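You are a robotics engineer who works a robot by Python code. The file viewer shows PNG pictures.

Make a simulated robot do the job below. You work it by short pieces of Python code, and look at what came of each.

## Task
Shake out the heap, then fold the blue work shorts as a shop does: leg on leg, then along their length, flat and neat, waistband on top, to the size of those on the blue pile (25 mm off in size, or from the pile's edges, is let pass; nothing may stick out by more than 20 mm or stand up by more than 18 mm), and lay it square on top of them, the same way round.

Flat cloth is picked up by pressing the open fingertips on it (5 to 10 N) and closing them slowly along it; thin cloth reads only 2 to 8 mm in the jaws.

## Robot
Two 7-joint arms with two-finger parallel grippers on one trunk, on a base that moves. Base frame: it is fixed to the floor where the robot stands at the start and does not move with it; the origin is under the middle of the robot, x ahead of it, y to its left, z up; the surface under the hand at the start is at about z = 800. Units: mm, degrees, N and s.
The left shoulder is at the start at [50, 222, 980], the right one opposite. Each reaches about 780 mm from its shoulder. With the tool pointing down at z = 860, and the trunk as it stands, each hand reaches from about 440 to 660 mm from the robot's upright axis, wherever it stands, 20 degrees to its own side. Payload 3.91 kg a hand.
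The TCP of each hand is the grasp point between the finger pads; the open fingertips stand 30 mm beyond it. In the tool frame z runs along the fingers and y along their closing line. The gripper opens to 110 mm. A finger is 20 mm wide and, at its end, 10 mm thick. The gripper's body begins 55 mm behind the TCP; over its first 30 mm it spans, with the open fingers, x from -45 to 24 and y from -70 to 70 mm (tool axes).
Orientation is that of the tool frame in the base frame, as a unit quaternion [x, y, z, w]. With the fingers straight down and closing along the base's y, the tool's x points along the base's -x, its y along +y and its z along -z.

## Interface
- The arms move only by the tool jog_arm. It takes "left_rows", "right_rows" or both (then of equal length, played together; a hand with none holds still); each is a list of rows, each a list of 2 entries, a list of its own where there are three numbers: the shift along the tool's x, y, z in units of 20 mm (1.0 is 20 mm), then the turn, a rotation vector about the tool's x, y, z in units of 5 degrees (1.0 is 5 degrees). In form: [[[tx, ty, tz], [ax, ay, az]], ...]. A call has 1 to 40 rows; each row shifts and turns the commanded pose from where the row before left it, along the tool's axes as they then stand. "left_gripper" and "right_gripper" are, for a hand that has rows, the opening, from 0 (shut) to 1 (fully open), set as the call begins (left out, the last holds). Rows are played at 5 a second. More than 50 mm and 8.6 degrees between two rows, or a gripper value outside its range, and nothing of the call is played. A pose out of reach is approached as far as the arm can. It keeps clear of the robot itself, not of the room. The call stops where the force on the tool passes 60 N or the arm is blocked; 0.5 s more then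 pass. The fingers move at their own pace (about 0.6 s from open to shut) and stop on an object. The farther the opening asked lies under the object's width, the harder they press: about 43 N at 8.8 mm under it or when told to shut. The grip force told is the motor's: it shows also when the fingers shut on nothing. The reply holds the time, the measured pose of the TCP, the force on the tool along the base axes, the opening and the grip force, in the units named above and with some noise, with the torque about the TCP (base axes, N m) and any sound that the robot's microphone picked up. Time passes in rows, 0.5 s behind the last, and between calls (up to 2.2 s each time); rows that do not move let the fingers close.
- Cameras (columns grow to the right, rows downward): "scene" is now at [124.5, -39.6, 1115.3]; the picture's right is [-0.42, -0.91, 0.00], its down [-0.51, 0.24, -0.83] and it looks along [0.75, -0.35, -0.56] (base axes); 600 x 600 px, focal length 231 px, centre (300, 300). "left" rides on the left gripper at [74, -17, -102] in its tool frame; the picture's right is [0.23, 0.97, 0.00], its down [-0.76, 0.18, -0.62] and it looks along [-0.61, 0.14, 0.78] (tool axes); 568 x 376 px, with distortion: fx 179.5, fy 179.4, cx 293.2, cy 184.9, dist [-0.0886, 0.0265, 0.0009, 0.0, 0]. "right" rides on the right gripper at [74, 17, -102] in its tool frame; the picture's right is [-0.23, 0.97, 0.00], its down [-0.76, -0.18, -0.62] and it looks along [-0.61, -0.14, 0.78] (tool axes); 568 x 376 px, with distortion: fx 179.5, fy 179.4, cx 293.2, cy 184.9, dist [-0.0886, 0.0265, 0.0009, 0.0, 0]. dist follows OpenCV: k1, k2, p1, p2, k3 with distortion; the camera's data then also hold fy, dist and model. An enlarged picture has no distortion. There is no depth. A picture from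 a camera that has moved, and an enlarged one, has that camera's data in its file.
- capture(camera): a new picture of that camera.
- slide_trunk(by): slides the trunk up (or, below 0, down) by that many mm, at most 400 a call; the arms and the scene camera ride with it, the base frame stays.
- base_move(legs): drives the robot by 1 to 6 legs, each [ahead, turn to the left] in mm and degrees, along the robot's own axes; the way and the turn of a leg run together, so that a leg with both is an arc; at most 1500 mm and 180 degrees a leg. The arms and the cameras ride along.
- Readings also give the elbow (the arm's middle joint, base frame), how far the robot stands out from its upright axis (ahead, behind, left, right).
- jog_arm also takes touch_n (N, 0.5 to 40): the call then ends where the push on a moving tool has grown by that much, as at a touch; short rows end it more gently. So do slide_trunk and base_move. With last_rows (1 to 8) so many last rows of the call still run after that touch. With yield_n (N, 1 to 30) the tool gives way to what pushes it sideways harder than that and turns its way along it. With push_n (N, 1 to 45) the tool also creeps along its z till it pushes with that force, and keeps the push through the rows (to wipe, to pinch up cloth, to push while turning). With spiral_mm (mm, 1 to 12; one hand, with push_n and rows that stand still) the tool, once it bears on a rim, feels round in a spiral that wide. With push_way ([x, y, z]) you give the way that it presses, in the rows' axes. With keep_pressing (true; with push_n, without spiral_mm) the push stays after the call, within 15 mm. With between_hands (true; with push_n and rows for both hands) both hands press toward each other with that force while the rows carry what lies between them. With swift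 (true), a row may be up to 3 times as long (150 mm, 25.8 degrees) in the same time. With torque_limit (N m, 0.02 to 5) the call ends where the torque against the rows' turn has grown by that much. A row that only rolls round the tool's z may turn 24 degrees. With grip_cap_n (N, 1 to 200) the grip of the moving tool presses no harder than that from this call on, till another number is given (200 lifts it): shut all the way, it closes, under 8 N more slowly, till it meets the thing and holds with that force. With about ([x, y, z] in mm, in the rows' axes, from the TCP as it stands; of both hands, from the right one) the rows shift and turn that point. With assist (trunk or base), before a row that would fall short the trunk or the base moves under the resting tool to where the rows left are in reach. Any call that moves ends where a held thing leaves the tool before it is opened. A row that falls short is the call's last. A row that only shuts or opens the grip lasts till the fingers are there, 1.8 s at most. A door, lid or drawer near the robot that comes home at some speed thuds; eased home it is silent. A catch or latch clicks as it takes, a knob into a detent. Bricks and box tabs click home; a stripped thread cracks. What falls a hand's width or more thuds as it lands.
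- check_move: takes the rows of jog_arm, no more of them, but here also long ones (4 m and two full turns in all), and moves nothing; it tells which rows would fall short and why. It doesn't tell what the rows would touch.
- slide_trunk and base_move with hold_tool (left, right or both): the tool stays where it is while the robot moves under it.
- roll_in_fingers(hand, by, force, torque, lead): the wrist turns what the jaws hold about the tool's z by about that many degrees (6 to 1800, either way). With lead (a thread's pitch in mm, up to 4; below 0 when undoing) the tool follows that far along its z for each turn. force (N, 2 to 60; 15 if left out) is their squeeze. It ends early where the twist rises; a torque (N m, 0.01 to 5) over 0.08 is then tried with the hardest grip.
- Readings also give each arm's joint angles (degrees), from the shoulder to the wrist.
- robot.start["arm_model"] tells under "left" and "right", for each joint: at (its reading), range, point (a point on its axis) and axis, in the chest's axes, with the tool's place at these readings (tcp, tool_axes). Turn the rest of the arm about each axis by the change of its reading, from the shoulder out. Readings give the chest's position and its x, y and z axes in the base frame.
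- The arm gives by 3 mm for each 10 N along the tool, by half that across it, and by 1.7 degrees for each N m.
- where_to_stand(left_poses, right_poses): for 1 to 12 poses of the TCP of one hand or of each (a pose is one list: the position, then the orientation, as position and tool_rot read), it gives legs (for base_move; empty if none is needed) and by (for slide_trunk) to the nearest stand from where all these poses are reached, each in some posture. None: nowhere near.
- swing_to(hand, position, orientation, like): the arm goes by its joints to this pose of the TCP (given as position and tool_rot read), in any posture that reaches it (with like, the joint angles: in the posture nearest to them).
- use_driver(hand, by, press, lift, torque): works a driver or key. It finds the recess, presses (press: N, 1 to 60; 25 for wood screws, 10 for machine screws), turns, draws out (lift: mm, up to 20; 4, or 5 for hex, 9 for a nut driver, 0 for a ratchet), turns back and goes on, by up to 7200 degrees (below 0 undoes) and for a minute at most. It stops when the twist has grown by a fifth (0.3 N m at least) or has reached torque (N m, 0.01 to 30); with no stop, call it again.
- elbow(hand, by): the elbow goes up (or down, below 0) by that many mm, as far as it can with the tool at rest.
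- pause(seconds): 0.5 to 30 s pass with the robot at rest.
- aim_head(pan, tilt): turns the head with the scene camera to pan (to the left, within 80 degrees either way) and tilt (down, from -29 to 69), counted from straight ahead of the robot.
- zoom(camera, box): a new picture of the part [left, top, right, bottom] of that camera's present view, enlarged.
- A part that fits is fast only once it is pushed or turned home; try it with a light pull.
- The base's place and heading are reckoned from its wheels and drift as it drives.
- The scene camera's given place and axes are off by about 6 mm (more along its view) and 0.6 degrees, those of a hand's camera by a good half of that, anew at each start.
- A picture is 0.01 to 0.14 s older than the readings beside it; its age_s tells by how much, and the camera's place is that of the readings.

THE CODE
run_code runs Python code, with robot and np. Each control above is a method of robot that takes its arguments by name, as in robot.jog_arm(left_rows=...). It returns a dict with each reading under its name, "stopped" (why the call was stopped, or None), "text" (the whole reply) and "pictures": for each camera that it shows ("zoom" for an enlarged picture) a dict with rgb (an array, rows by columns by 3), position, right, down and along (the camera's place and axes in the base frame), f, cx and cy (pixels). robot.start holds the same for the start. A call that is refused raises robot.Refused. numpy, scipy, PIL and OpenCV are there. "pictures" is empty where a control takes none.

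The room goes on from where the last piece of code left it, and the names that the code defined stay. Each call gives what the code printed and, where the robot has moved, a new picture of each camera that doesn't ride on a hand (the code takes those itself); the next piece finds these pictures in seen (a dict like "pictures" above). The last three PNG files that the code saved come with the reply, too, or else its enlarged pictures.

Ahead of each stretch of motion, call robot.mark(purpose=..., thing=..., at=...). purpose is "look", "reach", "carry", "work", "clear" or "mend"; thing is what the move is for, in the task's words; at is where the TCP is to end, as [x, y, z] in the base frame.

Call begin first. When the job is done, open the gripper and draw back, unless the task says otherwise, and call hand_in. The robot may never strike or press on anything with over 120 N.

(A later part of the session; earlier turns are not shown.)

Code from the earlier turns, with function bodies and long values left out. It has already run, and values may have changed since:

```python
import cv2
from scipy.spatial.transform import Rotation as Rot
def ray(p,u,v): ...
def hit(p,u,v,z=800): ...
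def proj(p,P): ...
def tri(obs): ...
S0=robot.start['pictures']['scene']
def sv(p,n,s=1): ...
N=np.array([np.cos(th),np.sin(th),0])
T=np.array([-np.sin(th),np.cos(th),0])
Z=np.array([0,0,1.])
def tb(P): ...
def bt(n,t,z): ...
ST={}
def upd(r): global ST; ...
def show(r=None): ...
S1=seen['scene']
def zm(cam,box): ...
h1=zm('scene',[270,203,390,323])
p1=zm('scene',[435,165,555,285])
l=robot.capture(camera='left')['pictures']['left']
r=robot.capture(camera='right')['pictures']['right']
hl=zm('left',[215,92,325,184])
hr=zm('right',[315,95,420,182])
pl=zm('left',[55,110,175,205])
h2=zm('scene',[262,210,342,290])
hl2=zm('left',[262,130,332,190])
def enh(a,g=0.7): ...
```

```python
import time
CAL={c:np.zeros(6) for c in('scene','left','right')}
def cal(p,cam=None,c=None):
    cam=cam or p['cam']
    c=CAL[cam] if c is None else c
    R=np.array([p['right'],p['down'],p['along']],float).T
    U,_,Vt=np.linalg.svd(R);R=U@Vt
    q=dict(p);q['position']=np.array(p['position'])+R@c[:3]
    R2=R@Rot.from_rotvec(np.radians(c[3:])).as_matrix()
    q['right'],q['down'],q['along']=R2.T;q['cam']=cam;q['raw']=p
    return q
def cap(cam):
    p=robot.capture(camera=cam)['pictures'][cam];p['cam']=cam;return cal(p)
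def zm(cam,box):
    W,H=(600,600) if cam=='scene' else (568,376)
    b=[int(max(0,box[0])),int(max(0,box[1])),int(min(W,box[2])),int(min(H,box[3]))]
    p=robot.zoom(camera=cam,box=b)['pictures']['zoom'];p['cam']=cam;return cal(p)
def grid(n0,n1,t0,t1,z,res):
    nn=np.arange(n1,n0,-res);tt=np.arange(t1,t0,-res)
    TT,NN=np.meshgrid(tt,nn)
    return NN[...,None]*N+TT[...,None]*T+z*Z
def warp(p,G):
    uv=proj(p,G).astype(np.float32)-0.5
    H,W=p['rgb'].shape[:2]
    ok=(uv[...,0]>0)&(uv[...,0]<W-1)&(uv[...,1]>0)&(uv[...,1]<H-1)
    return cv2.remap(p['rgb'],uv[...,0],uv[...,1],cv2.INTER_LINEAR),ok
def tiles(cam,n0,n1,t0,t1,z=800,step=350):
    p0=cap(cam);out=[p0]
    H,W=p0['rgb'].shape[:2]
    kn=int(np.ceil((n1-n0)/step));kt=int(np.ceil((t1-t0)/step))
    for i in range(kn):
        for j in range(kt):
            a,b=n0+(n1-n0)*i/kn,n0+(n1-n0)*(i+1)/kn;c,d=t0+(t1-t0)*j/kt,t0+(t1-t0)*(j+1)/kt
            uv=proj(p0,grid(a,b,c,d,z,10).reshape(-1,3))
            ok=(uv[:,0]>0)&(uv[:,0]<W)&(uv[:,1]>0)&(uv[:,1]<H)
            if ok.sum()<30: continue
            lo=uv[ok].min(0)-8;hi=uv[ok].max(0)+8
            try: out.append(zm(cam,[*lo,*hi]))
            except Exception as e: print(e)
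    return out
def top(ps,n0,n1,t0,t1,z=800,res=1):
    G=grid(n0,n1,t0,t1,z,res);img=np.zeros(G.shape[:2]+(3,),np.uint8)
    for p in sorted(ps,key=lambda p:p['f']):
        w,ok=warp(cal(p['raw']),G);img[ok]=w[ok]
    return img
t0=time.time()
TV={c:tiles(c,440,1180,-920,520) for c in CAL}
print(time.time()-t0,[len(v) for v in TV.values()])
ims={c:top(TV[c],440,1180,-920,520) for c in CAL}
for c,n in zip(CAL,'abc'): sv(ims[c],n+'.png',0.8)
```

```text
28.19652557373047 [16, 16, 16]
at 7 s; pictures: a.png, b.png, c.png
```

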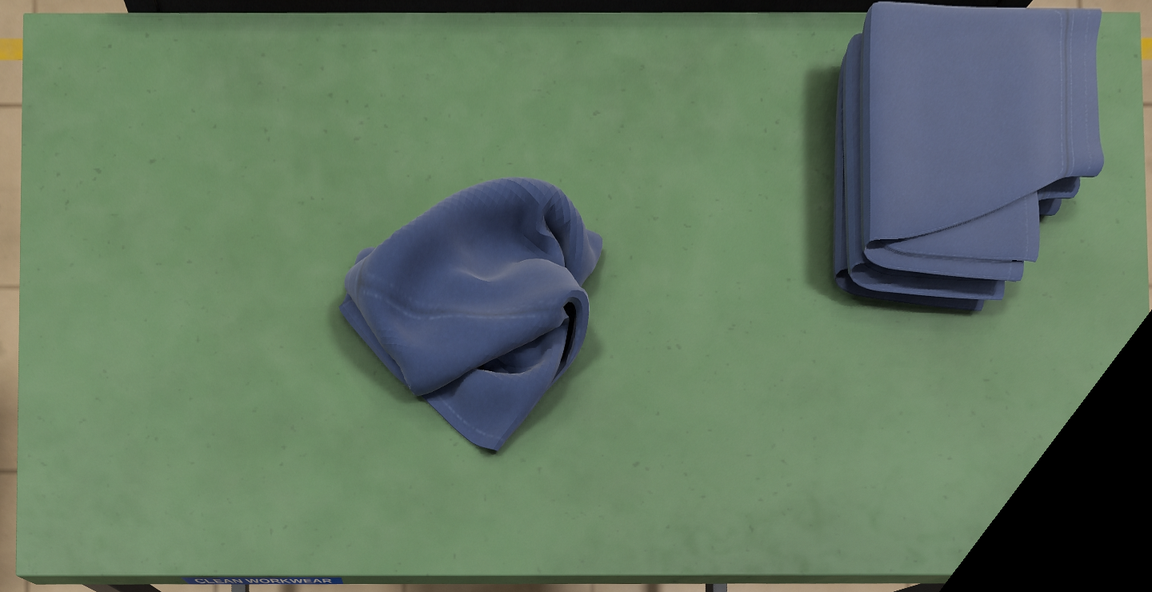

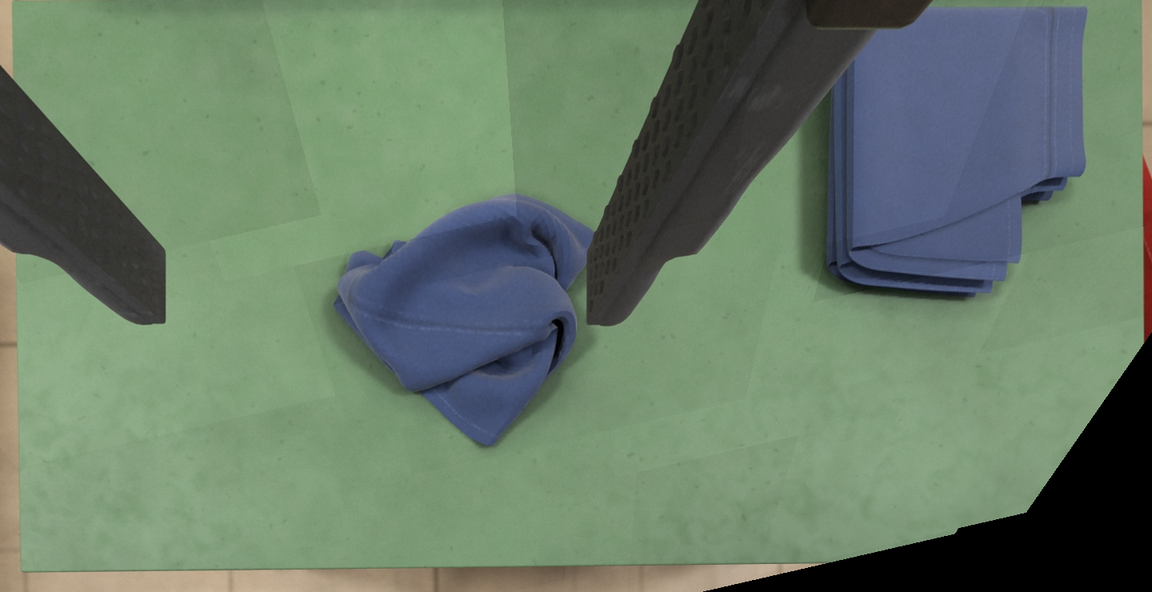

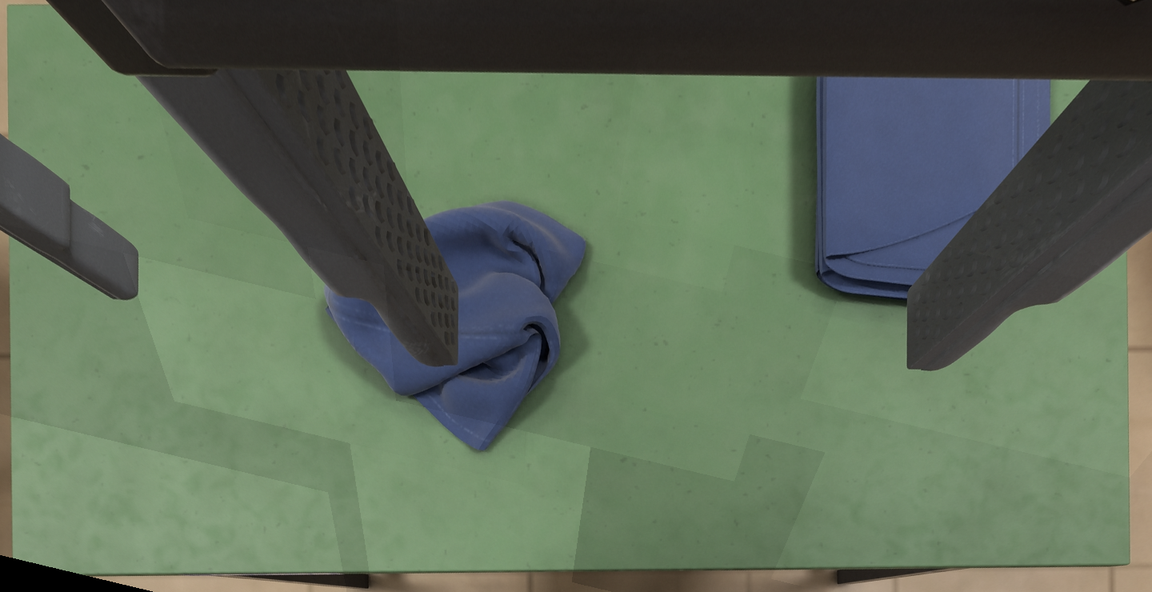

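```python
from scipy.optimize import least_squares
def green(a):
    a=a.astype(int);return (a[...,1]>a[...,0]+12)&(a[...,1]>a[...,2]+12)&(a[...,1]>70)
def hp(a):
    g=a.astype(np.float32)[...,1]
    return cv2.GaussianBlur(g,(0,0),1.3)-cv2.GaussianBlur(g,(0,0),7)
def patch(ps,n,t,h,z=800):
    G=grid(n-h,n+h,t-h,t+h,z,1)
    for p in sorted(ps,key=lambda p:-p['f']):
        q=cal(p['raw']);uv=proj(q,G[[0,0,-1,-1],[0,-1,0,-1]]);H,W=q['rgb'].shape[:2]
        if (uv<0).any() or (uv[:,0]>W).any() or (uv[:,1]>H).any(): continue
        w,ok=warp(q,G)
        return q,w
    return None,None
def match(ref,ps,step=70,h=35,s=22,thr=0.55,nr=(500,1130),tr=(-860,460)):
    out=[]
    for n in range(nr[0],nr[1],step):
        for t in range(tr[0],tr[1],step):
            a,wa=patch(ref,n,t,h)
            if a is None or green(wa).mean()<0.999: continue
            b,wb=patch(ps,n,t,h+s)
            if b is None or green(wb).mean()<0.97: continue
            c=cv2.matchTemplate(hp(wb),hp(wa)[4:-4,4:-4],cv2.TM_CCOEFF_NORMED)
            i,j=np.unravel_index(c.argmax(),c.shape)
            if c.max()<thr or min(i,j)==0 or i==c.shape[0]-1 or j==c.shape[1]-1: continue
            di=(c[i-1,j]-c[i+1,j])/(2*(c[i-1,j]-2*c[i,j]+c[i+1,j]));dj=(c[i,j-1]-c[i,j+1])/(2*(c[i,j-1]-2*c[i,j]+c[i,j+1]))
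            dn=-(i+di-s-4);dt=-(j+dj-s-4)
            out.append((a['raw'],proj(a,bt(n,t,800)),b['raw'],proj(b,bt(n+dn,t+dt,800)),(n,t,dn,dt,c.max())))
    return out
M=[]
for a,b in(('scene','left'),('scene','right'),('left','right')):
    m=match(TV[a],TV[b]);print(a,b,len(m),np.median([x[4][2:] for x in m],0));M+=m
ZT=800
def solve(M,extra=None,zsig=2):
    global ZT
    cams=list(CAL)
    def res(x):
        C={c:x[6*i:6*i+6] for i,c in enumerate(cams)};z=x[18];cache={}
        def cc(p):
            if id(p) not in cache: cache[id(p)]=cal(p,c=C[p['cam']])
            return cache[id(p)]
        r=[(hit(cc(a),*ua,z)-hit(cc(b),*ub,z))[:2] for a,ua,b,ub,_ in M]
        r=list(np.ravel(r)/1.5)
        if extra: r+=list(extra(cc))
        r+=list(C['scene']/[3,3,5,.35,.35,.35])+list(C['left']/[2,2,3,.22,.22,.22])+list(C['right']/[2,2,3,.22,.22,.22])+[(z-ZT0)/zsig]
        return np.array(r)
    s=least_squares(res,np.r_[np.concatenate([CAL[c] for c in cams]),ZT],loss='soft_l1',diff_step=None,x_scale=np.r_[[1,1,1,.1,.1,.1]*3,1])
    for i,c in enumerate(cams): CAL[c]=s.x[6*i:6*i+6];print(c,CAL[c].round(2))
    ZT=s.x[18];print('z',ZT,'median res mm',np.median(np.abs(s.fun[:2*len(M)]))*1.5, np.percentile(np.abs(s.fun[:2*len(M)]),90)*1.5)
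ZT0=800
solve(M)
for p,c in((h1,'scene'),(hl,'left'),(hr,'right'),(h2,'scene'),(hl2,'left'),(p1,'scene'),(pl,'left')): p['cam']=c
for n,(a,b,c) in dict(hemin=((583,738),(535,80),(470,78)),hemout=((58,389),(891,562),(891,362)),crotch=((727,385),(330,398),(365,430)),nearfold=((290,588),(755,307),(715,187)),rt=((803,255),(210,590),(234,635))).items():
    X,e=tri([(cal(h1),a[0]/1.5,a[1]/1.5),(cal(hl),b[0]/2,b[1]/2),(cal(hr),c[0]/2,c[1]/2)])
    print(n,tb(X).round(0),np.round(e,1))
for n,(a,b) in dict(seamband=((272,437),(655,368)),tip=((207,432),(696,425)),fold=((290,333),(590,530))).items():
    X,e=tri([(cal(h2),a[0]/1.5,a[1]/1.5),(cal(hl2),b[0]/2,b[1]/2)]);print(n,tb(X).round(0),np.round(e,1))
```

```text
scene left 46 [13.5100875   8.31599447  0.69237453]
scene right 39 [ 5.56893486 16.08081458  0.74130023]
left right 39 [-5.57566679  8.05561098  0.74237788]
scene [-2.14  3.98 12.09  0.9  -0.32 -0.3 ]
left [ 0.49 -0.74  1.25  0.15  0.05  0.29]
right [-1.12  2.06 -0.37 -0.18 -0.26 -0.08]
z 801.1950797515051 median res mm 0.18565417354639635 0.46746508139716536
hemin [617. -91. 812.] [0.9 0.8 0.3]
hemout [791. 101. 812.] [0.1 0.6 0.5]
crotch [ 742. -151.  860.] [0.3 0.4 0.5]
nearfold [684.  11. 815.] [2.2 0.3 2. ]
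rt [ 876. -216.  811.] [1.6 3.  2.3]
seamband [771.  72. 853.] [1.1 1.1]
tip [799.  92. 830.] [0.2 0.2]
fold [847.  72. 824.] [0.3 0.3]
at 7 s; pictures: none, as the robot has not moved
```

```python
from scipy.interpolate import PchipInterpolator, CubicSpline
from scipy.spatial.transform import RotationSpline, Slerp
B=np.array([N,T,Z]).T   # table axes -> base
AM=robot.start['arm_model']
def unit(v): v=np.array(v,float);return v/np.linalg.norm(v)
def ori(z,y):
    "tool z and y given in table axes; gives matrix in table axes"
    z=unit(z);y=np.array(y,float);y=unit(y-z*(y@z));return np.array([np.cross(y,z),y,z]).T
def cur(h): return tb(ST[h+'_position']), B.T@Rot.from_quat(ST[h+'_tool_rot']).as_matrix()
def chest(): return tb(ST['chest position']), B.T@np.array(ST['chest axes']).T
def fk(h,q,full=False):
    m=AM[h];R=np.eye(3);p=np.zeros(3);pts=[];ax=[]
    for i in range(7):
        a=unit(m['axis'][i]);o=np.array(m['point'][i])
        pts.append(R@o+p);ax.append(R@a)
        Ri=Rot.from_rotvec(a*np.radians(q[i]-m['at'][i])).as_matrix()
        p=p+R@(o-Ri@o);R=R@Ri
    P=R@np.array(m['tcp'])+p;Rt=R@np.array(m['tool_axes']).T
    return (P,Rt,np.array(pts),np.array(ax)) if full else (P,Rt)
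def ik(h,p,R,q0,ch=None,it=60,pull=0.05):
    c,Rc=ch or chest();p=Rc.T@(np.array(p)-c);R=Rc.T@R
    rg=np.array(AM[h]['range']);q=np.array(q0,float);mid=rg.mean(1);hw=(rg[:,1]-rg[:,0])/2
    for k in range(it):
        P,Rt,pts,ax=fk(h,q,True)
        e=np.r_[p-P,200*Rot.from_matrix(R@Rt.T).as_rotvec()]
        J=np.vstack([np.cross(ax,P-pts).T,200*ax.T])
        u=(q-mid)/hw
        Ji=J.T@np.linalg.inv(J@J.T+100*np.eye(6))
        dq=Ji@e-(np.eye(7)-np.linalg.pinv(J)@J)@(pull*u**5 if k<it-8 else 0*u)
        dq*=min(1,0.25/max(1e-9,np.abs(dq).max()))
        q=np.clip(q+np.degrees(dq),rg[:,0],rg[:,1])
    P,Rt,pts,ax=fk(h,q,True)
    return q,np.linalg.norm(p-P),np.degrees(Rot.from_matrix(R@Rt.T).magnitude()),Rc@pts[3]+c
def curve(wps,ks=None):
    P=np.array([w[0] for w in wps],float);Rs=Rot.from_matrix([w[1] for w in wps])
    if ks is None:
        d=np.maximum(np.linalg.norm(np.diff(P,axis=0),axis=1)/40,np.degrees((Rs[:-1].inv()*Rs[1:]).magnitude())/7)+1e-3
        ks=np.r_[0,np.cumsum(d)]/d.sum()
    f=PchipInterpolator(ks,P);Q=Rs.as_quat()
    for i in range(1,len(Q)):
        if Q[i]@Q[i-1]<0:Q[i]*=-1
    g=PchipInterpolator(ks,Q)
    return lambda s:(f(s),Rot.from_quat(g(s)))
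def sample(fs,v=42,w=7.5,n=None,ease=2.0):
    s=np.linspace(0,1,401);d=np.zeros(400)
    for f in fs.values():
        P,R=f(s);d=np.maximum(d,np.maximum(np.linalg.norm(np.diff(P,axis=0),axis=1)/v,np.degrees((R[:-1].inv()*R[1:]).magnitude())/w))
    L=np.r_[0,np.cumsum(d+1e-9)]
    n=n or max(2,int(np.ceil(L[-1]+ease)))
    k=np.arange(n)+0.5;vel=np.minimum(1,np.minimum(k,n-k)/max(ease,1e-6));u=np.r_[0,np.cumsum(vel)]/vel.sum()
    si=np.interp(u*L[-1],L,s)
    return {h:f(si) for h,f in fs.items()}
def torows(P,R):
    return [[(R[i].inv().apply(P[i+1]-P[i])/20).round(4).tolist(),(np.degrees((R[i].inv()*R[i+1]).as_rotvec())/5).round(4).tolist()] for i in range(len(P)-1)]
def plan(left=None,right=None,ks=None,**kw):
    fs={h:curve([cur(h)]+w,ks) for h,w in(('left',left),('right',right)) if w}
    return sample(fs,**kw)
def rowsof(pl): return {h+'_rows':torows(*pl[h]) for h in pl}
def chk(pl):
    rw=rowsof(pl);n=len(next(iter(rw.values())))
    r=robot.check_move(**{k:v[:40] for k,v in rw.items()});print(n,'rows:',r['text'][:900])
def sim(pl,ch=None,q0=None,every=3):
    out={}
    for h,(P,R) in pl.items():
        q=(q0 or {}).get(h,ST[h+'_joint angles'])
        for i in range(len(P)):
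            q,ep,er,el=ik(h,P[i],R[i].as_matrix(),q,ch,it=16)
            if i%every==0 or i==len(P)-1 or ep>3: print(h,i,P[i].round(0),q.round(0),round(ep,1),round(er,1),el.round(0))
        out[h]=q
    return out
def go(pl,lg=None,rg=None,still=0,quiet=False,**kw):
    rw=rowsof(pl)
    for k in rw: rw[k]+= [[[0,0,0],[0,0,0]]]*still
    n=len(next(iter(rw.values())))
    if lg is not None: kw['left_gripper']=lg
    if rg is not None: kw['right_gripper']=rg
    for i in range(0,n,40):
        r=upd(robot.jog_arm(**{k:v[i:i+40] for k,v in rw.items()},**kw))
        if r['stopped']: break
    for h in pl:
        p,R=cur(h);print(h,'at',p.round(1),'err',(p-pl[h][0][-1]).round(1),round(np.degrees((pl[h][1][-1].inv()*Rot.from_matrix(R)).magnitude()),1),'F',ST[h+'_ft_force'],'open',ST[h+'_opening'],'grip',ST[h+'_grip_force'],'q',np.round(ST[h+'_joint angles']))
    extra=[x for x in r['text'].split('\n') if x.split(':')[0] not in robot.start]
    print('rows',n,'t',r['t'],'stopped',r['stopped'],extra)
    return r
def mark(purpose,thing,p): robot.mark(purpose=purpose,thing=thing,at=(B@np.array(p,float)).round(0).tolist())
for h in('left','right'):
    c,Rc=chest();P,R,pts,ax=fk(h,ST[h+'_joint angles'],True);print(Rc@P+c,cur(h)[0],np.linalg.norm(pts[3]-pts[1]),np.linalg.norm(pts[5]-pts[3]))
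    print(fk(h,np.zeros(7),True))
ch=(np.array([310,28,1209.]),np.eye(3))
for y in([1,0,0],[-1,0,0]):
    Rg=ori([0,0,-1],y);print('x',Rg[:,0])
    p0,R0_=cur('right');p0=p0+[166,0,0]
    pl_=sample({'right':curve([(p0,R0_),([783,65,960],Rg),([783,65,850],Rg),([780,40,1100],ori([0,.5,-1],y)),([760,0,1420],ori([0,1,-.3],y))])})
    sim(pl_,ch,every=4)
```

```text
465267467
(array([  50.0845024 ,  222.23681005, -775.61104508]), array([[-1.00000059e+00, -1.14158517e-04,  2.35416042e-04],
       [-1.14048417e-04,  1.00000067e+00,  1.28298541e-04],
       [-2.34990798e-04,  1.28051744e-04, -1.00000006e+00]]), array([[  50.        ,  157.8       ,    0.        ],
       [  50.        ,  222.2       ,    0.        ],
       [  49.97690188,  222.25950759,  -89.30731171],
       [  70.03212846,  222.33091926, -297.60537408],
       [  50.0223519 ,  222.26328987, -389.74691883],
       [  50.08418104,  222.23309012, -585.6110178 ],
       [  50.0257745 ,  222.27351633, -640.61106284]]), array([[ 0.00000000e+00, -1.00000000e+00,  0.00000000e+00],
       [ 9.99999999e-01,  0.00000000e+00,  5.39964486e-05],
       [ 7.18341534e-06, -3.72784260e-05,  9.99999999e-01],
       [ 5.42093414e-05, -9.99999997e-01, -5.91776627e-05],
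       [-1.10197807e-04, -5.53236953e-05,  9.99999992e-01],
       [ 2.38655180e-05, -9.99999994e-01, -1.02312606e-04],
       [-2.35416018e-04, -1.28298528e-04,  9.99999964e-01]]))
[ 487.38703318 -286.00741356 1369.49015866] [ 487.57742243 -285.98020409 1369.1       ] 298.2741021275565 288.69293745073
(array([  49.93674748, -222.12199201, -775.60232956]), array([[-1.00000024e+00,  1.39455698e-04, -1.71812423e-04],
       [ 1.39380282e-04,  1.00000019e+00, -2.63998004e-05],
       [ 1.71688769e-04, -2.66637634e-05, -1.00000008e+00]]), array([[  50.        , -157.8       ,    0.        ],
       [  50.        , -222.2       ,    0.        ],
       [  50.0324293 , -222.18060866,  -89.24628044],
       [  69.96710481, -222.1885497 , -297.60651813],
       [  49.9252463 , -222.16312996, -389.75657652],
       [  49.89884242, -222.19081764, -585.60227736],
       [  49.91397579, -222.19144921, -640.60227527]]), array([[ 0.00000000e+00, -1.00000000e+00,  0.00000000e+00],
       [-1.00000000e+00,  0.00000000e+00, -2.17388909e-05],
       [-6.60400191e-07, -4.78689560e-05, -9.99999999e-01],
       [-8.90634325e-05, -9.99999996e-01,  3.01189640e-05],
       [-1.02720467e-04, -2.14896663e-05, -9.99999994e-01],
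       [-1.41828320e-04, -9.99999990e-01,  1.14440788e-05],
       [-1.71812405e-04, -2.63997978e-05, -9.99999985e-01]]))
x [-0.  1.  0.]
right 0 [ 654. -286. 1369.] [ -10.  138.   41.   83.  -42.  113. -154.] 0.0 0.0 [ 414. -385. 1432.]
right 4 [ 687. -196. 1323.] [ -19.  145.   47.   89.  -38.  101. -121.] 0.0 0.0 [ 454. -353. 1444.]
right 6 [ 707. -141. 1288.] [-30. 147.  57.  90. -42.  96. -97.] 5.7 1.3 [ 498. -342. 1428.]
right 7 [ 717. -114. 1268.] [-37. 147.  64.  90. -46.  96. -84.] 13.4 2.8 [ 524. -341. 1410.]
right 8 [ 727.  -87. 1245.] [-45. 147.  71.  90. -51.  95. -72.] 26.3 5.0 [ 548. -340. 1388.]
right 9 [ 737.  -59. 1220.] [-52. 147.  77.  89. -56.  95. -60.] 45.1 7.8 [ 569. -340. 1364.]
right 10 [ 747.  -32. 1192.] [-59. 147.  81.  89. -62.  93. -49.] 68.6 11.1 [ 585. -340. 1340.]
right 11 [ 757.   -7. 1161.] [-65. 147.  83.  88. -66.  92. -39.] 93.7 14.3 [ 597. -340. 1317.]
right 12 [ 765.   16. 1127.] [-66. 147.  81.  88. -69.  88. -32.] 120.0 17.5 [ 599. -340. 1312.]
right 13 [ 772.   35. 1092.] [-66. 147.  76.  87. -69.  82. -26.] 145.1 20.6 [ 600. -340. 1311.]
right 14 [ 777.   50. 1054.] [-66. 147.  72.  88. -71.  76. -22.] 169.2 23.5 [ 600. -340. 1309.]
right 15 [ 781.   60. 1014.] [-66. 147.  68.  88. -72.  71. -18.] 191.8 26.0 [ 600. -341. 1308.]
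right 16 [783.  65. 973.] [-66. 147.  64.  89. -74.  65. -16.] 212.3 28.2 [ 600. -341. 1307.]
right 17 [783.  65. 932.] [-66. 147.  60.  89. -76.  59. -14.] 231.9 30.2 [ 601. -342. 1305.]
right 18 [783.  65. 891.] [-66. 147.  57.  90. -78.  54. -12.] 255.2 32.5 [ 601. -342. 1304.]
right 19 [783.  65. 850.] [-66. 147.  53.  90. -81.  49. -10.] 282.1 35.0 [ 601. -343. 1303.]
right 20 [783.  61. 891.] [-66. 147.  55.  90. -77.  50. -15.] 244.0 30.5 [ 601. -343. 1304.]
right 21 [782.  57. 931.] [-66. 147.  58.  90. -72.  51. -19.] 207.1 26.2 [ 601. -342. 1305.]
right 22 [782.  53. 972.] [-66. 147.  61.  91. -68.  52. -23.] 172.3 22.0 [ 601. -342. 1306.]
right 23 [ 781.   49. 1013.] [-66. 147.  64.  91. -64.  54. -27.] 139.9 18.0 [ 600. -341. 1307.]
right 24 [ 781.   45. 1054.] [-66. 147.  68.  90. -60.  56. -30.] 110.2 14.2 [ 600. -341. 1308.]
right 25 [ 780.   41. 1095.] [-66. 147.  71.  90. -56.  58. -33.] 83.3 10.8 [ 600. -340. 1309.]
right 26 [ 779.   36. 1136.] [-66. 147.  75.  89. -52.  60. -35.] 58.9 7.7 [ 600. -340. 1310.]
right 27 [ 778.   31. 1176.] [-65. 147.  78.  88. -48.  61. -37.] 37.7 5.1 [ 598. -340. 1314.]
right 28 [ 775.   26. 1217.] [-62. 147.  79.  87. -41.  61. -40.] 21.9 2.9 [ 592. -340. 1326.]
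right 29 [ 773.   21. 1258.] [-59. 147.  79.  86. -34.  60. -43.] 8.1 1.1 [ 586. -340. 1339.]
right 32 [ 764.    6. 1379.] [-52. 144.  80.  80. -14.  59. -51.] 0.0 0.0 [ 562. -352. 1361.]
right 34 [ 760.   -0. 1420.] [-49. 144.  78.  78.  -5.  58. -54.] 0.0 0.0 [ 553. -354. 1370.]
x [-0. -1. -0.]
right 0 [ 654. -286. 1369.] [ -10.  138.   41.   83.  -42.  113. -154.] 0.0 0.0 [ 414. -385. 1432.]
right 4 [ 686. -197. 1323.] [ -25.  141.   56.   89.  -43.  105. -161.] 0.0 0.0 [ 471. -367. 1425.]
right 7 [ 717. -114. 1268.] [ -42.  147.   71.   90.  -50.   99. -169.] 5.9 1.2 [ 538. -340. 1399.]
right 8 [ 727.  -87. 1246.] [ -50.  147.   78.   90.  -55.   99. -172.] 21.0 3.8 [ 561. -340. 1374.]
right 9 [ 737.  -60. 1221.] [ -59.  147.   86.   89.  -62.  100. -172.] 42.2 8.6 [ 584. -340. 1341.]
right 10 [ 747.  -33. 1193.] [ -66.  147.   92.   88.  -69.  101. -172.] 70.3 15.7 [ 598. -340. 1315.]
right 11 [ 756.   -8. 1162.] [ -66.  147.   89.   88.  -70.   96. -172.] 98.2 24.3 [ 598. -340. 1315.]
right 12 [ 765.   15. 1128.] [ -66.  147.   86.   87.  -71.   91. -172.] 125.1 31.9 [ 599. -340. 1314.]
right 13 [ 772.   34. 1093.] [ -66.  147.   82.   87.  -72.   85. -172.] 150.9 38.4 [ 599. -340. 1312.]
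right 14 [ 777.   49. 1055.] [ -66.  147.   78.   87.  -72.   80. -172.] 175.1 43.5 [ 599. -340. 1311.]
right 15 [ 781.   60. 1015.] [ -66.  147.   74.   88.  -73.   74. -172.] 197.2 47.2 [ 600. -340. 1310.]
right 16 [783.  65. 975.] [ -66.  147.   70.   88.  -74.   68. -172.] 216.9 49.2 [ 600. -341. 1308.]
right 17 [783.  65. 933.] [ -66.  147.   65.   89.  -76.   61. -172.] 235.2 50.0 [ 600. -341. 1307.]
right 18 [783.  65. 892.] [ -66.  147.   61.   89.  -77.   55. -172.] 257.0 50.7 [ 601. -342. 1305.]
right 19 [783.  65. 851.] [ -66.  147.   56.   89.  -79.   49. -172.] 282.2 51.3 [ 601. -342. 1304.]
right 20 [783.  61. 890.] [ -66.  147.   61.   90.  -76.   51. -172.] 249.5 50.2 [ 601. -342. 1305.]
right 21 [782.  57. 931.] [ -66.  147.   66.   91.  -74.   54. -172.] 217.8 48.3 [ 600. -341. 1307.]
right 22 [782.  53. 972.] [ -66.  147.   71.   91.  -71.   56. -172.] 189.1 46.1 [ 600. -341. 1309.]
right 23 [ 781.   49. 1013.] [ -66.  147.   76.   92.  -69.   59. -172.] 163.8 43.5 [ 600. -340. 1310.]
right 24 [ 781.   45. 1053.] [ -66.  147.   81.   92.  -67.   61. -172.] 142.8 40.8 [ 599. -340. 1312.]
right 25 [ 780.   41. 1094.] [ -66.  147.   87.   92.  -66.   64. -172.] 126.8 37.9 [ 598. -340. 1314.]
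right 26 [ 779.   36. 1135.] [ -66.  147.   93.   92.  -64.   66. -172.] 116.7 34.9 [ 597. -340. 1316.]
right 27 [ 778.   31. 1176.] [ -66.  147.   99.   92.  -62.   68. -172.] 112.7 31.7 [ 596. -340. 1318.]
right 28 [ 775.   26. 1217.] [ -66.  147.  106.   92.  -60.   70. -172.] 114.2 28.4 [ 595. -340. 1320.]
right 29 [ 773.   21. 1257.] [ -66.  147.  112.   92.  -59.   71. -172.] 119.9 25.4 [ 594. -342. 1321.]
right 30 [ 770.   16. 1298.] [ -66.  146.  118.   91.  -57.   71. -172.] 127.7 22.4 [ 592. -344. 1322.]
right 31 [ 767.   11. 1339.] [ -66.  147.  125.   90.  -56.   71. -172.] 136.5 19.1 [ 591. -344. 1324.]
right 32 [ 764.    6. 1379.] [ -66.  147.  131.   88.  -55.   71. -172.] 145.6 16.0 [ 590. -344. 1326.]
right 33 [7.61e+02 1.00e+00 1.41e+03] [ -66.  147.  135.   87.  -55.   70. -172.] 151.7 14.1 [ 589. -344. 1326.]
right 34 [ 760.   -0. 1420.] [ -66.  147.  136.   87.  -55.   69. -172.] 154.0 13.5 [ 589. -345. 1327.]
at 7 s; pictures: none, as the robot has not moved
```

```python
NAT=np.array([45,35,-20,70,20,-80,0.])
def margin(h,q):
    rg=np.array(AM[h]['range']);return np.minimum(q-rg[:,0],rg[:,1]-q).min()
def sols(h,p,R,ch=None,n=30,seed=0):
    rs=np.random.RandomState(seed);rg=np.array(AM[h]['range']);out=[]
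    for i in range(n):
        q0=NAT if i==0 else np.r_[NAT[:4]+rs.randn(4)*[30,25,40,20],rs.uniform(rg[4:,0],rg[4:,1])*0.8]
        q,ep,er,el=ik(h,p,R,np.clip(q0,rg[:,0],rg[:,1]),ch,it=60)
        if ep<1 and er<0.5 and all(np.abs(q-o[0]).max()>45 for o in out): out.append((q,el))
    return out
np.set_printoptions(suppress=True,linewidth=170)
for y in([1,0,0],[-1,0,0]):
    Rg=ori([0,0,-1],y);print('x',Rg[:,0])
    for q,el in sols('right',[783,65,850],Rg,ch,n=14):
        print(q.round(0),el.round(0))
        pl_=sample({'right':curve([([783,65,850],Rg),([780,40,1100],ori([0,.5,-1],y)),([760,0,1420],ori([0,1,-.3],y))])})
        qq=q
        for P,R in zip(pl_['right'][0],pl_['right'][1].as_matrix()): qq,ep,er,el=ik('right',P,R,qq,ch,it=16)
        print('   ->',qq.round(0),round(ep),el.round(0))
```

```text
x [-0.  1.  0.]
[  39.  -17.  -31.   61.    8. -102.  126.] [549. -99. 999.]
   -> [ 90.  18. -27.  78. 109. -85. 160.] 0 [ 646. -277. 1227.]
[  60.   -1.  -75.   61. -123.   87.  -31.] [ 620. -172. 1064.]
   -> [ 98.  28. -46.  78. -54.  73. -26.] 0 [ 625. -321. 1261.]
x [-0. -1. -0.]
[ 55.  -2. -66.  61.  48. -92. -35.] [ 607. -164. 1045.]
   -> [ 92.  22. -33.  78. 114. -81. -21.] 0 [ 640. -293. 1237.]
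[  57.   -2.  -70.   61. -129.   90.  147.] [ 612. -167. 1052.]
   -> [101.  30. -51.  78. -50.  71. 152.] 0 [ 618. -330. 1271.]
at 7 s; pictures: none, as the robot has not moved
```

```python
def jpath(h,qa,qb,ch=None,n=8):
    c,Rc=ch or chest()
    for s in np.linspace(0,1,n+1):
        P,R,pts,ax=fk(h,np.array(qa)*(1-s)+np.array(qb)*s,True);print('    ',(Rc@P+c).round(0),(Rc@R[:,2]).round(2),'elb',(Rc@pts[3]+c).round(0))
for y in([1,0,0],[-1,0,0]):
    Rg=ori([0,0,-1],y);print('x',Rg[:,0])
    for q,el in sols('right',[770,30,1000],Rg,ch,n=14):
        print(q.round(0),el.round(0)); jpath('right',ST['right_joint angles'],q,ch,6)
Rw=ori([0.35,-1,-0.3],[-1,-0.35,0]);print(Rw.round(2))
p0,R0_=cur('left');p0=p0+[166,0,0]
sim(sample({'left':curve([(p0,R0_),([740,300,1250],Rw)])}),ch);
for q,el in sols('left',[740,300,1250],Rw,ch,n=14): print(q.round(0),el.round(0))
```

```text
x [-0.  1.  0.]
[  81.   11.  -81.   82. -100.   96.  -20.] [ 653. -233. 1166.]
     [ 653. -286. 1369.] [ 0.  0. -1.] elb [ 411. -383. 1434.]
     [ 637. -425. 1302.] [ 0.1   0.21 -0.97] elb [ 364. -456. 1352.]
     [ 649. -469. 1175.] [ 0.09  0.41 -0.91] elb [ 368. -490. 1245.]
     [ 700. -404. 1056.] [-0.03  0.55 -0.84] elb [ 425. -479. 1151.]
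     [ 757. -263.  994.] [-0.18  0.52 -0.83] elb [ 515. -426. 1103.]
     [ 781. -103.  986.] [-0.23  0.31 -0.92] elb [ 602. -339. 1112.]
     [ 770.   30. 1000.] [ 0.  0. -1.] elb [ 653. -233. 1166.]
[  67.    7.  -62.   82.   63. -109.  155.] [ 638. -212. 1103.]
     [ 653. -286. 1369.] [ 0.  0. -1.] elb [ 411. -383. 1434.]
     [ 721. -335. 1383.] [ 0.52  0.66 -0.54] elb [ 369. -457. 1349.]
     [ 792. -448. 1388.] [0.83 0.51 0.21] elb [ 372. -491. 1239.]
     [ 881. -522. 1264.] [ 0.96 -0.04  0.29] elb [ 423. -477. 1137.]
     [ 965. -396. 1082.] [ 0.95 -0.1  -0.28] elb [ 504. -418. 1075.]
     [ 927. -136.  988.] [ 0.55  0.21 -0.81] elb [ 587. -325. 1065.]
     [ 770.   30. 1000.] [ 0.  0. -1.] elb [ 638. -212. 1103.]
x [-0. -1. -0.]
[  76.   10.  -74.   82.   74. -101.  -21.] [ 648. -227. 1140.]
     [ 653. -286. 1369.] [ 0.  0. -1.] elb [ 411. -383. 1434.]
     [ 715. -335. 1383.] [ 0.5   0.67 -0.55] elb [ 366. -456. 1351.]
     [ 785. -441. 1389.] [0.81 0.55 0.21] elb [ 369. -490. 1243.]
     [ 884. -503. 1271.] [0.95 0.04 0.3 ] elb [ 424. -479. 1147.]
     [ 973. -366. 1101.] [ 0.97  0.02 -0.24] elb [ 510. -424. 1093.]
     [ 930. -111. 1007.] [ 0.56  0.3  -0.77] elb [ 596. -335. 1094.]
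     [ 770.   30. 1000.] [-0. -0. -1.] elb [ 648. -227. 1140.]
[  73.    9.  -70.   82. -110.  104.  158.] [ 645. -222. 1126.]
     [ 653. -286. 1369.] [ 0.  0. -1.] elb [ 411. -383. 1434.]
     [ 636. -426. 1301.] [ 0.08  0.19 -0.98] elb [ 367. -457. 1350.]
     [ 643. -476. 1172.] [ 0.05  0.37 -0.93] elb [ 370. -490. 1242.]
     [ 689. -419. 1048.] [-0.07  0.49 -0.87] elb [ 423. -478. 1144.]
     [ 746. -285.  979.] [-0.21  0.46 -0.86] elb [ 508. -422. 1086.]
     [ 778. -121.  972.] [-0.24  0.26 -0.94] elb [ 593. -332. 1083.]
     [ 770.   30. 1000.] [-0. -0. -1.] elb [ 645. -222. 1126.]
[[ 0.09 -0.94  0.32]
 [-0.26 -0.33 -0.91]
 [ 0.96  0.   -0.27]]
left 0 [ 712.  -21. 1297.] [ 121.   -2.  -77.   61.  114. -113.   72.] 0.0 0.0 [ 612.  221. 1365.]
left 3 [ 716.   22. 1290.] [ 120.   11.  -81.   71.  123. -106.   81.] 0.0 0.0 [ 614.  287. 1360.]
left 6 [ 721.   79. 1282.] [115.  27. -79.  81. 129. -98.  93.] 0.0 0.0 [ 606.  369. 1328.]
left 9 [ 725.  131. 1275.] [108.  42. -74.  89. 133. -90. 104.] 0.0 0.0 [ 581.  436. 1286.]
left 12 [ 730.  182. 1267.] [ 99.  56. -69.  95. 137. -81. 113.] 0.0 0.0 [ 538.  487. 1245.]
left 15 [ 735.  237. 1259.] [ 89.  70. -63. 100. 142. -72. 120.] 0.0 0.0 [ 481.  523. 1216.]
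left 18 [ 739.  294. 1251.] [ 79.  82. -59. 102. 150. -62. 123.] 0.0 0.0 [ 421.  542. 1207.]
left 19 [ 740.  300. 1250.] [ 77.  83. -58. 102. 151. -62. 123.] 0.0 0.0 [ 416.  543. 1207.]
[ 42.  44.  11. 102. 110. -94. 150.] [ 516.  459. 1064.]
[ 40.  55.   4. 102. -60.  83. -35.] [ 483.  495. 1091.]
[ 71.  82. -51. 102. 150. -62. 124.] [ 418.  543. 1203.]
[ 146.    0.  134.  102.   82.  111. -136.] [ 540.  265. 1447.]
[-33.  99.  45. 102. 164. -58. 112.] [ 404.  542. 1251.]
at 7 s; pictures: none, as the robot has not moved
```

```python
mark('reach','waistband of the blue work shorts',[775,50,980])
upd(robot.base_move(legs=[[166,0]]));show()
Rw=ori([0.55,-0.8,-0.35],[-0.8,-0.55,0])
pl_=plan(left=[([740,330,1250],Rw)]);chk(pl_)
mark('reach','waistband of the blue work shorts',[740,330,1250])
go(pl_)
def swing(h,p,R,like=None):
    kw=dict(hand=h,position=(B@np.array(p,float)).tolist(),orientation=Rot.from_matrix(B@R).as_quat().tolist())
    if like is not None: kw['like']=[float(x) for x in like]
    r=upd(robot.swing_to(**kw));show();return r
Rg=ori([0,0,-1],[-1,0,0])
mark('reach','waistband of the blue work shorts',[775,50,980])
try: swing('right',[775,50,980],Rg,[70,8,-70,80,68,-100,-23])
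except robot.Refused as e: print('refused',e)
```

```text
t 8.4 stopped None
left ntz [ 713.4  -22.5 1296.6] rot [0.206, 0.978, 0.0, 0.0] F [-0.3, 3.1, -1.1] open 110.1 grip 0.0 q [118.9, -2.2, -73.9, 61.8, 110.7, -115.3, 73.0] elb [ 621.  219. 1358.]
right ntz [ 654.2 -287.2 1369. ] rot [0.207, 0.978, 0.0, 0.0] F [1.0, 0.0, 2.6] open 110.1 grip 0.1 q [-8.9, 138.3, 39.1, 82.8, -41.1, 112.5, -155.4] elb [ 410. -381. 1435.]
base nt [310.  30.] -24.0 chest [299.3, -97.1, 1209.4] out [450.0, 290.0, 290.0, 480.0] head [0.0, 54.9]
21 rows: every row is in reach
left at [ 740.   330.3 1249.6] err [-0.   0.3 -0.4] 0.2 F [-1.2, 0.2, -0.2] open 110.1 grip 0.0 q [ 91.  92. -70. 110. 141. -53. 136.]
rows 21 t 13.0 stopped None ["left joints allow a turn about the tool's z of: [300.0, -30.0]"]
refused it found no way there; nothing moved
at 13 s; pictures: scene
```

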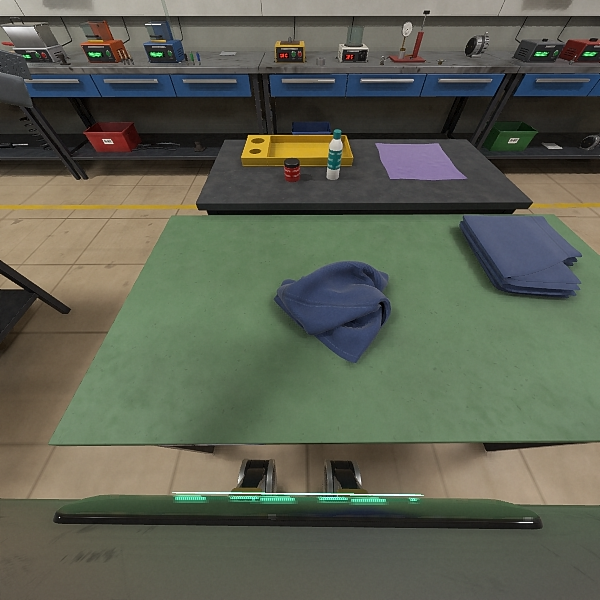

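```python
def dev(h,qa,qb):
    c,Rc=chest();P=np.array([Rc@fk(h,np.array(qa)*(1-s)+np.array(qb)*s)[0]+c for s in np.linspace(0,1,15)])
    a,b=P[0],P[-1];u=np.clip((P-a)@(b-a)/((b-a)@(b-a)),0,1)
    return np.linalg.norm(P-a-u[:,None]*(b-a),axis=1).max(), min(a[2],b[2])-P[:,2].min()
q0=ST['right_joint angles']
for p in([775,50,980],[760,-100,1020],[760,-220,1060],[850,-200,1080],[900,-250,1120]):
    for zt in([0,0,-1],[.6,0,-1],[1,0.3,-.6]):
        for y,seed in(([-1,0,0],[70,30,-70,85,75,-90,-20]),([1,0,0],[70,30,-70,85,-105,90,-20])):
            R=ori(zt,np.cross(zt,[0,y[0],0]));q,ep,er,el=ik('right',p,R,seed)
            if ep<1: print(p,zt,y,q.round(0),np.round(dev('right',q0,q)))
```

```text
[775, 50, 980] [0, 0, -1] [-1, 0, 0] [ 82.   7. -87.  78.  82. -90. -20.] [367.   0.]
[775, 50, 980] [0, 0, -1] [1, 0, 0] [ 85.   7. -90.  78. -95.  88. -20.] [299.   8.]
[775, 50, 980] [0.6, 0, -1] [-1, 0, 0] [ 79.  12. -91. 101.  48. -88.  -0.] [291.   0.]
[775, 50, 980] [0.6, 0, -1] [1, 0, 0] [  87.   11.  -99.  101. -126.   82.    4.] [316.  22.]
[775, 50, 980] [1, 0.3, -0.6] [-1, 0, 0] [ 60.  22. -88. 115.   2. -79.  -2.] [251.   0.]
[760, -100, 1020] [0, 0, -1] [-1, 0, 0] [ 86.  35. -85.  99.  88. -93. -26.] [296.   0.]
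[760, -100, 1020] [0, 0, -1] [1, 0, 0] [ 88.  35. -88.  99. -91.  92. -26.] [246.   0.]
[760, -100, 1020] [0.6, 0, -1] [-1, 0, 0] [ 79.  42. -84. 123.  52. -88. -11.] [215.   0.]
[760, -100, 1020] [0.6, 0, -1] [1, 0, 0] [  84.   42.  -88.  123. -126.   85.   -9.] [267.  11.]
[760, -100, 1020] [1, 0.3, -0.6] [-1, 0, 0] [ 56.  54. -77. 135.  11. -66. -10.] [149.   0.]
[760, -220, 1060] [0, 0, -1] [-1, 0, 0] [ 89.  53. -82. 102.  91. -98. -42.] [287.   0.]
[760, -220, 1060] [0, 0, -1] [1, 0, 0] [ 91.  53. -84. 102. -88.  97. -42.] [219.   2.]
[760, -220, 1060] [0.6, 0, -1] [-1, 0, 0] [ 76.  65. -71. 126.  62. -82. -31.] [192.   0.]
[760, -220, 1060] [0.6, 0, -1] [1, 0, 0] [  78.   65.  -73.  126. -117.   82.  -30.] [224.   3.]
[760, -220, 1060] [1, 0.3, -0.6] [-1, 0, 0] [ 54.  82. -66. 136.  30. -43. -21.] [96.  0.]
[760, -220, 1060] [1, 0.3, -0.6] [1, 0, 0] [  51.   81.  -62.  136. -150.   43.  -22.] [244.   2.]
[850, -200, 1080] [0, 0, -1] [-1, 0, 0] [ 93.  36. -84.  74.  90. -99. -53.] [362.   9.]
[850, -200, 1080] [0, 0, -1] [1, 0, 0] [ 95.  37. -87.  74. -87.  97. -53.] [260.  26.]
[850, -200, 1080] [0.6, 0, -1] [-1, 0, 0] [ 82.  50. -74. 104.  63. -82. -38.] [250.   0.]
[850, -200, 1080] [0.6, 0, -1] [1, 0, 0] [  86.   51.  -78.  104. -115.   80.  -37.] [258.  18.]
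[850, -200, 1080] [1, 0.3, -0.6] [-1, 0, 0] [ 63.  64. -65. 118.  40. -48. -34.] [150.   0.]
[850, -200, 1080] [1, 0.3, -0.6] [1, 0, 0] [  62.   64.  -64.  118. -140.   48.  -34.] [268.  12.]
[900, -250, 1120] [0, 0, -1] [-1, 0, 0] [  98.   29.  -82.   48.   87. -103.  -71.] [421.  42.]
[900, -250, 1120] [0, 0, -1] [1, 0, 0] [ 99.  29. -87.  48. -89. 101. -71.] [288.  68.]
[900, -250, 1120] [0.6, 0, -1] [-1, 0, 0] [ 86.  48. -71.  88.  68. -82. -53.] [292.   0.]
[900, -250, 1120] [0.6, 0, -1] [1, 0, 0] [  90.   49.  -76.   88. -110.   79.  -53.] [265.  34.]
[900, -250, 1120] [1, 0.3, -0.6] [-1, 0, 0] [ 68.  63. -61. 103.  58. -45. -53.] [193.   0.]
[900, -250, 1120] [1, 0.3, -0.6] [1, 0, 0] [  70.   63.  -63.  103. -122.   45.  -53.] [254.  15.]
at 13 s; pictures: none, as the robot has not moved
```

```python
zt=[1,0.25,-.7];R=ori(zt,np.cross(zt,[0,-1,0]));p=[765,-100,1025]
q,ep,er,el=ik('right',p,R,[60,50,-77,130,20,-70,-10]);print(q.round(0),dev('right',q0,q))
try:
    swing('right',p,R,q)
    h3=zm('scene',[262,250,352,340]); R2=cap('right'); L2=cap('left')
    sv(enh(h3['rgb']),'a.png',1.5); sv(np.vstack([L2['rgb'],R2['rgb']]),'b.png',1.5)
except robot.Refused as e: print('refused',e)
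```

```text
[ 60.  52. -76. 133.  18. -72. -12.] (np.float64(160.2044770878386), np.float64(0.0))
t 17.6 stopped None
left ntz [ 740.3  329.8 1250. ] rot [0.63, -0.521, 0.445, 0.366] F [-0.4, -0.9, 0.4] open 110.1 grip 0.0 q [91.0, 91.8, -70.5, 109.7, 141.3, -52.5, 135.6] elb [ 377.  550. 1217.]
right ntz [ 765.5 -100.  1024.8] rot [-0.522, 0.712, -0.336, 0.328] F [-3.1, -5.2, 3.2] open 110.1 grip 0.0 q [57.7, 51.3, -74.0, 133.4, 17.5, -72.1, -12.5] elb [ 532. -415. 1107.]
base nt [311.  30.] -24.0 chest [299.5, -97.1, 1209.9] out [520.0, 290.0, 580.0, 510.0] head [0.0, 54.9]
at 18 s; pictures: scene, a.png, b.png
```

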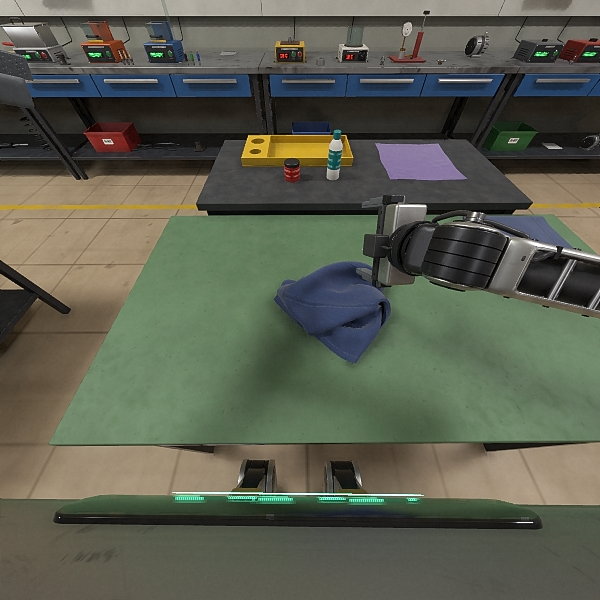

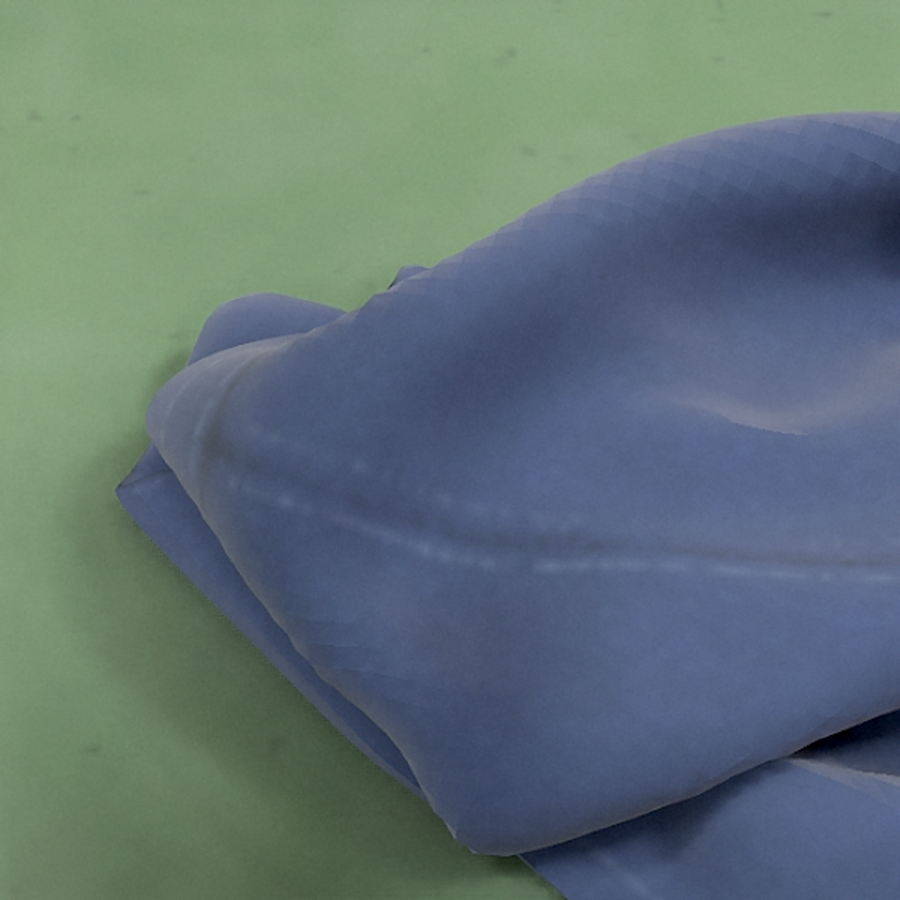

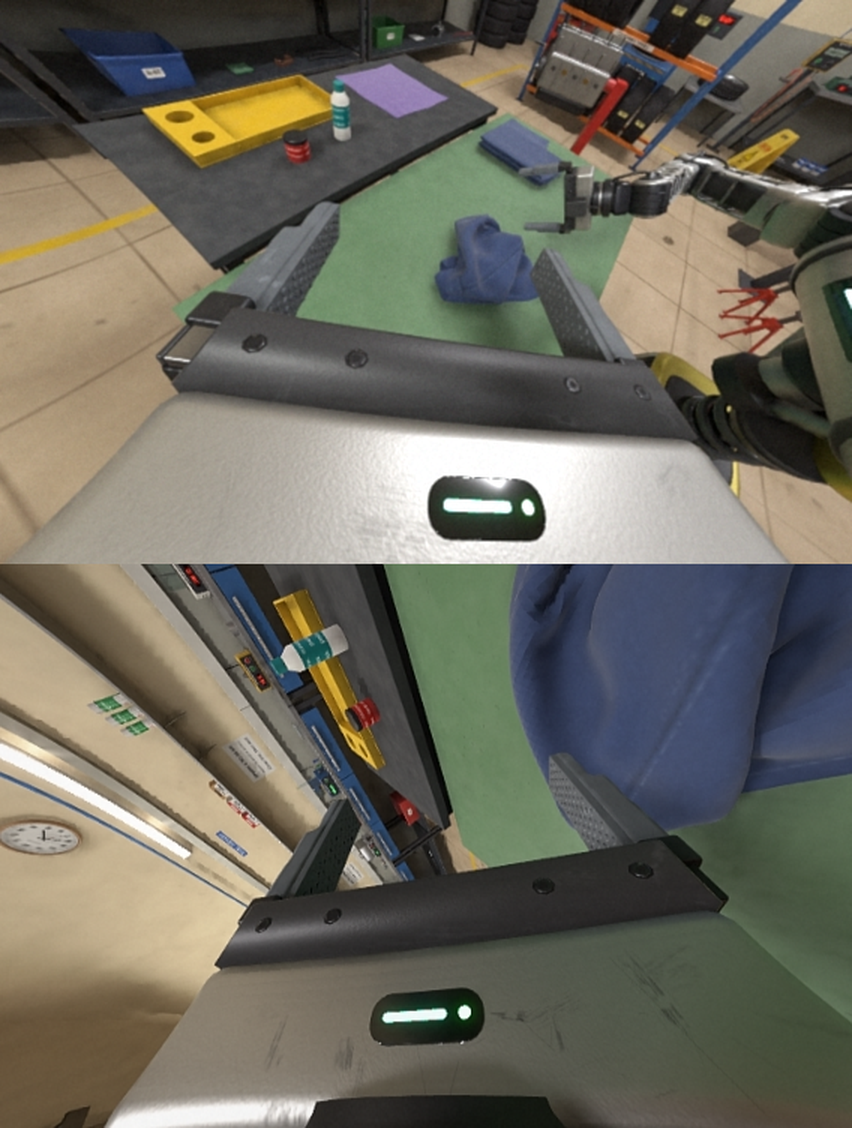

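```python
hl3=zm('left',[275,140,370,205]); sv(enh(hl3['rgb']),'a.png',2)
bd=zm('left',[400,130,568,330]); sv(enh(bd['rgb'],0.6),'b.png',2)
for n,(a,b) in dict(seamband=((272,437),(212,452)),tip=((207,432),(147,420)),hemout=((177,505),(116,490))).items():
    X,e=tri([(cal(h2),a[0]/1.5,a[1]/1.5),(h3,b[0]/1.5,b[1]/1.5)]);print(n,tb(X).round(0),np.round(e,1))
print(tb(hit(h3,116/1.5,490/1.5,812)),tb(hit(h3,212/1.5,452/1.5,853)))
```

```text
seamband [777.  73. 848.] [0.2 0.2]
tip [805.  93. 825.] [0.3 0.3]
hemout [795. 102. 808.] [0.2 0.2]
[792.00634008 101.04884455 812.        ] [773.40563139  72.54940081 853.        ]
at 18 s; pictures: a.png, b.png
```

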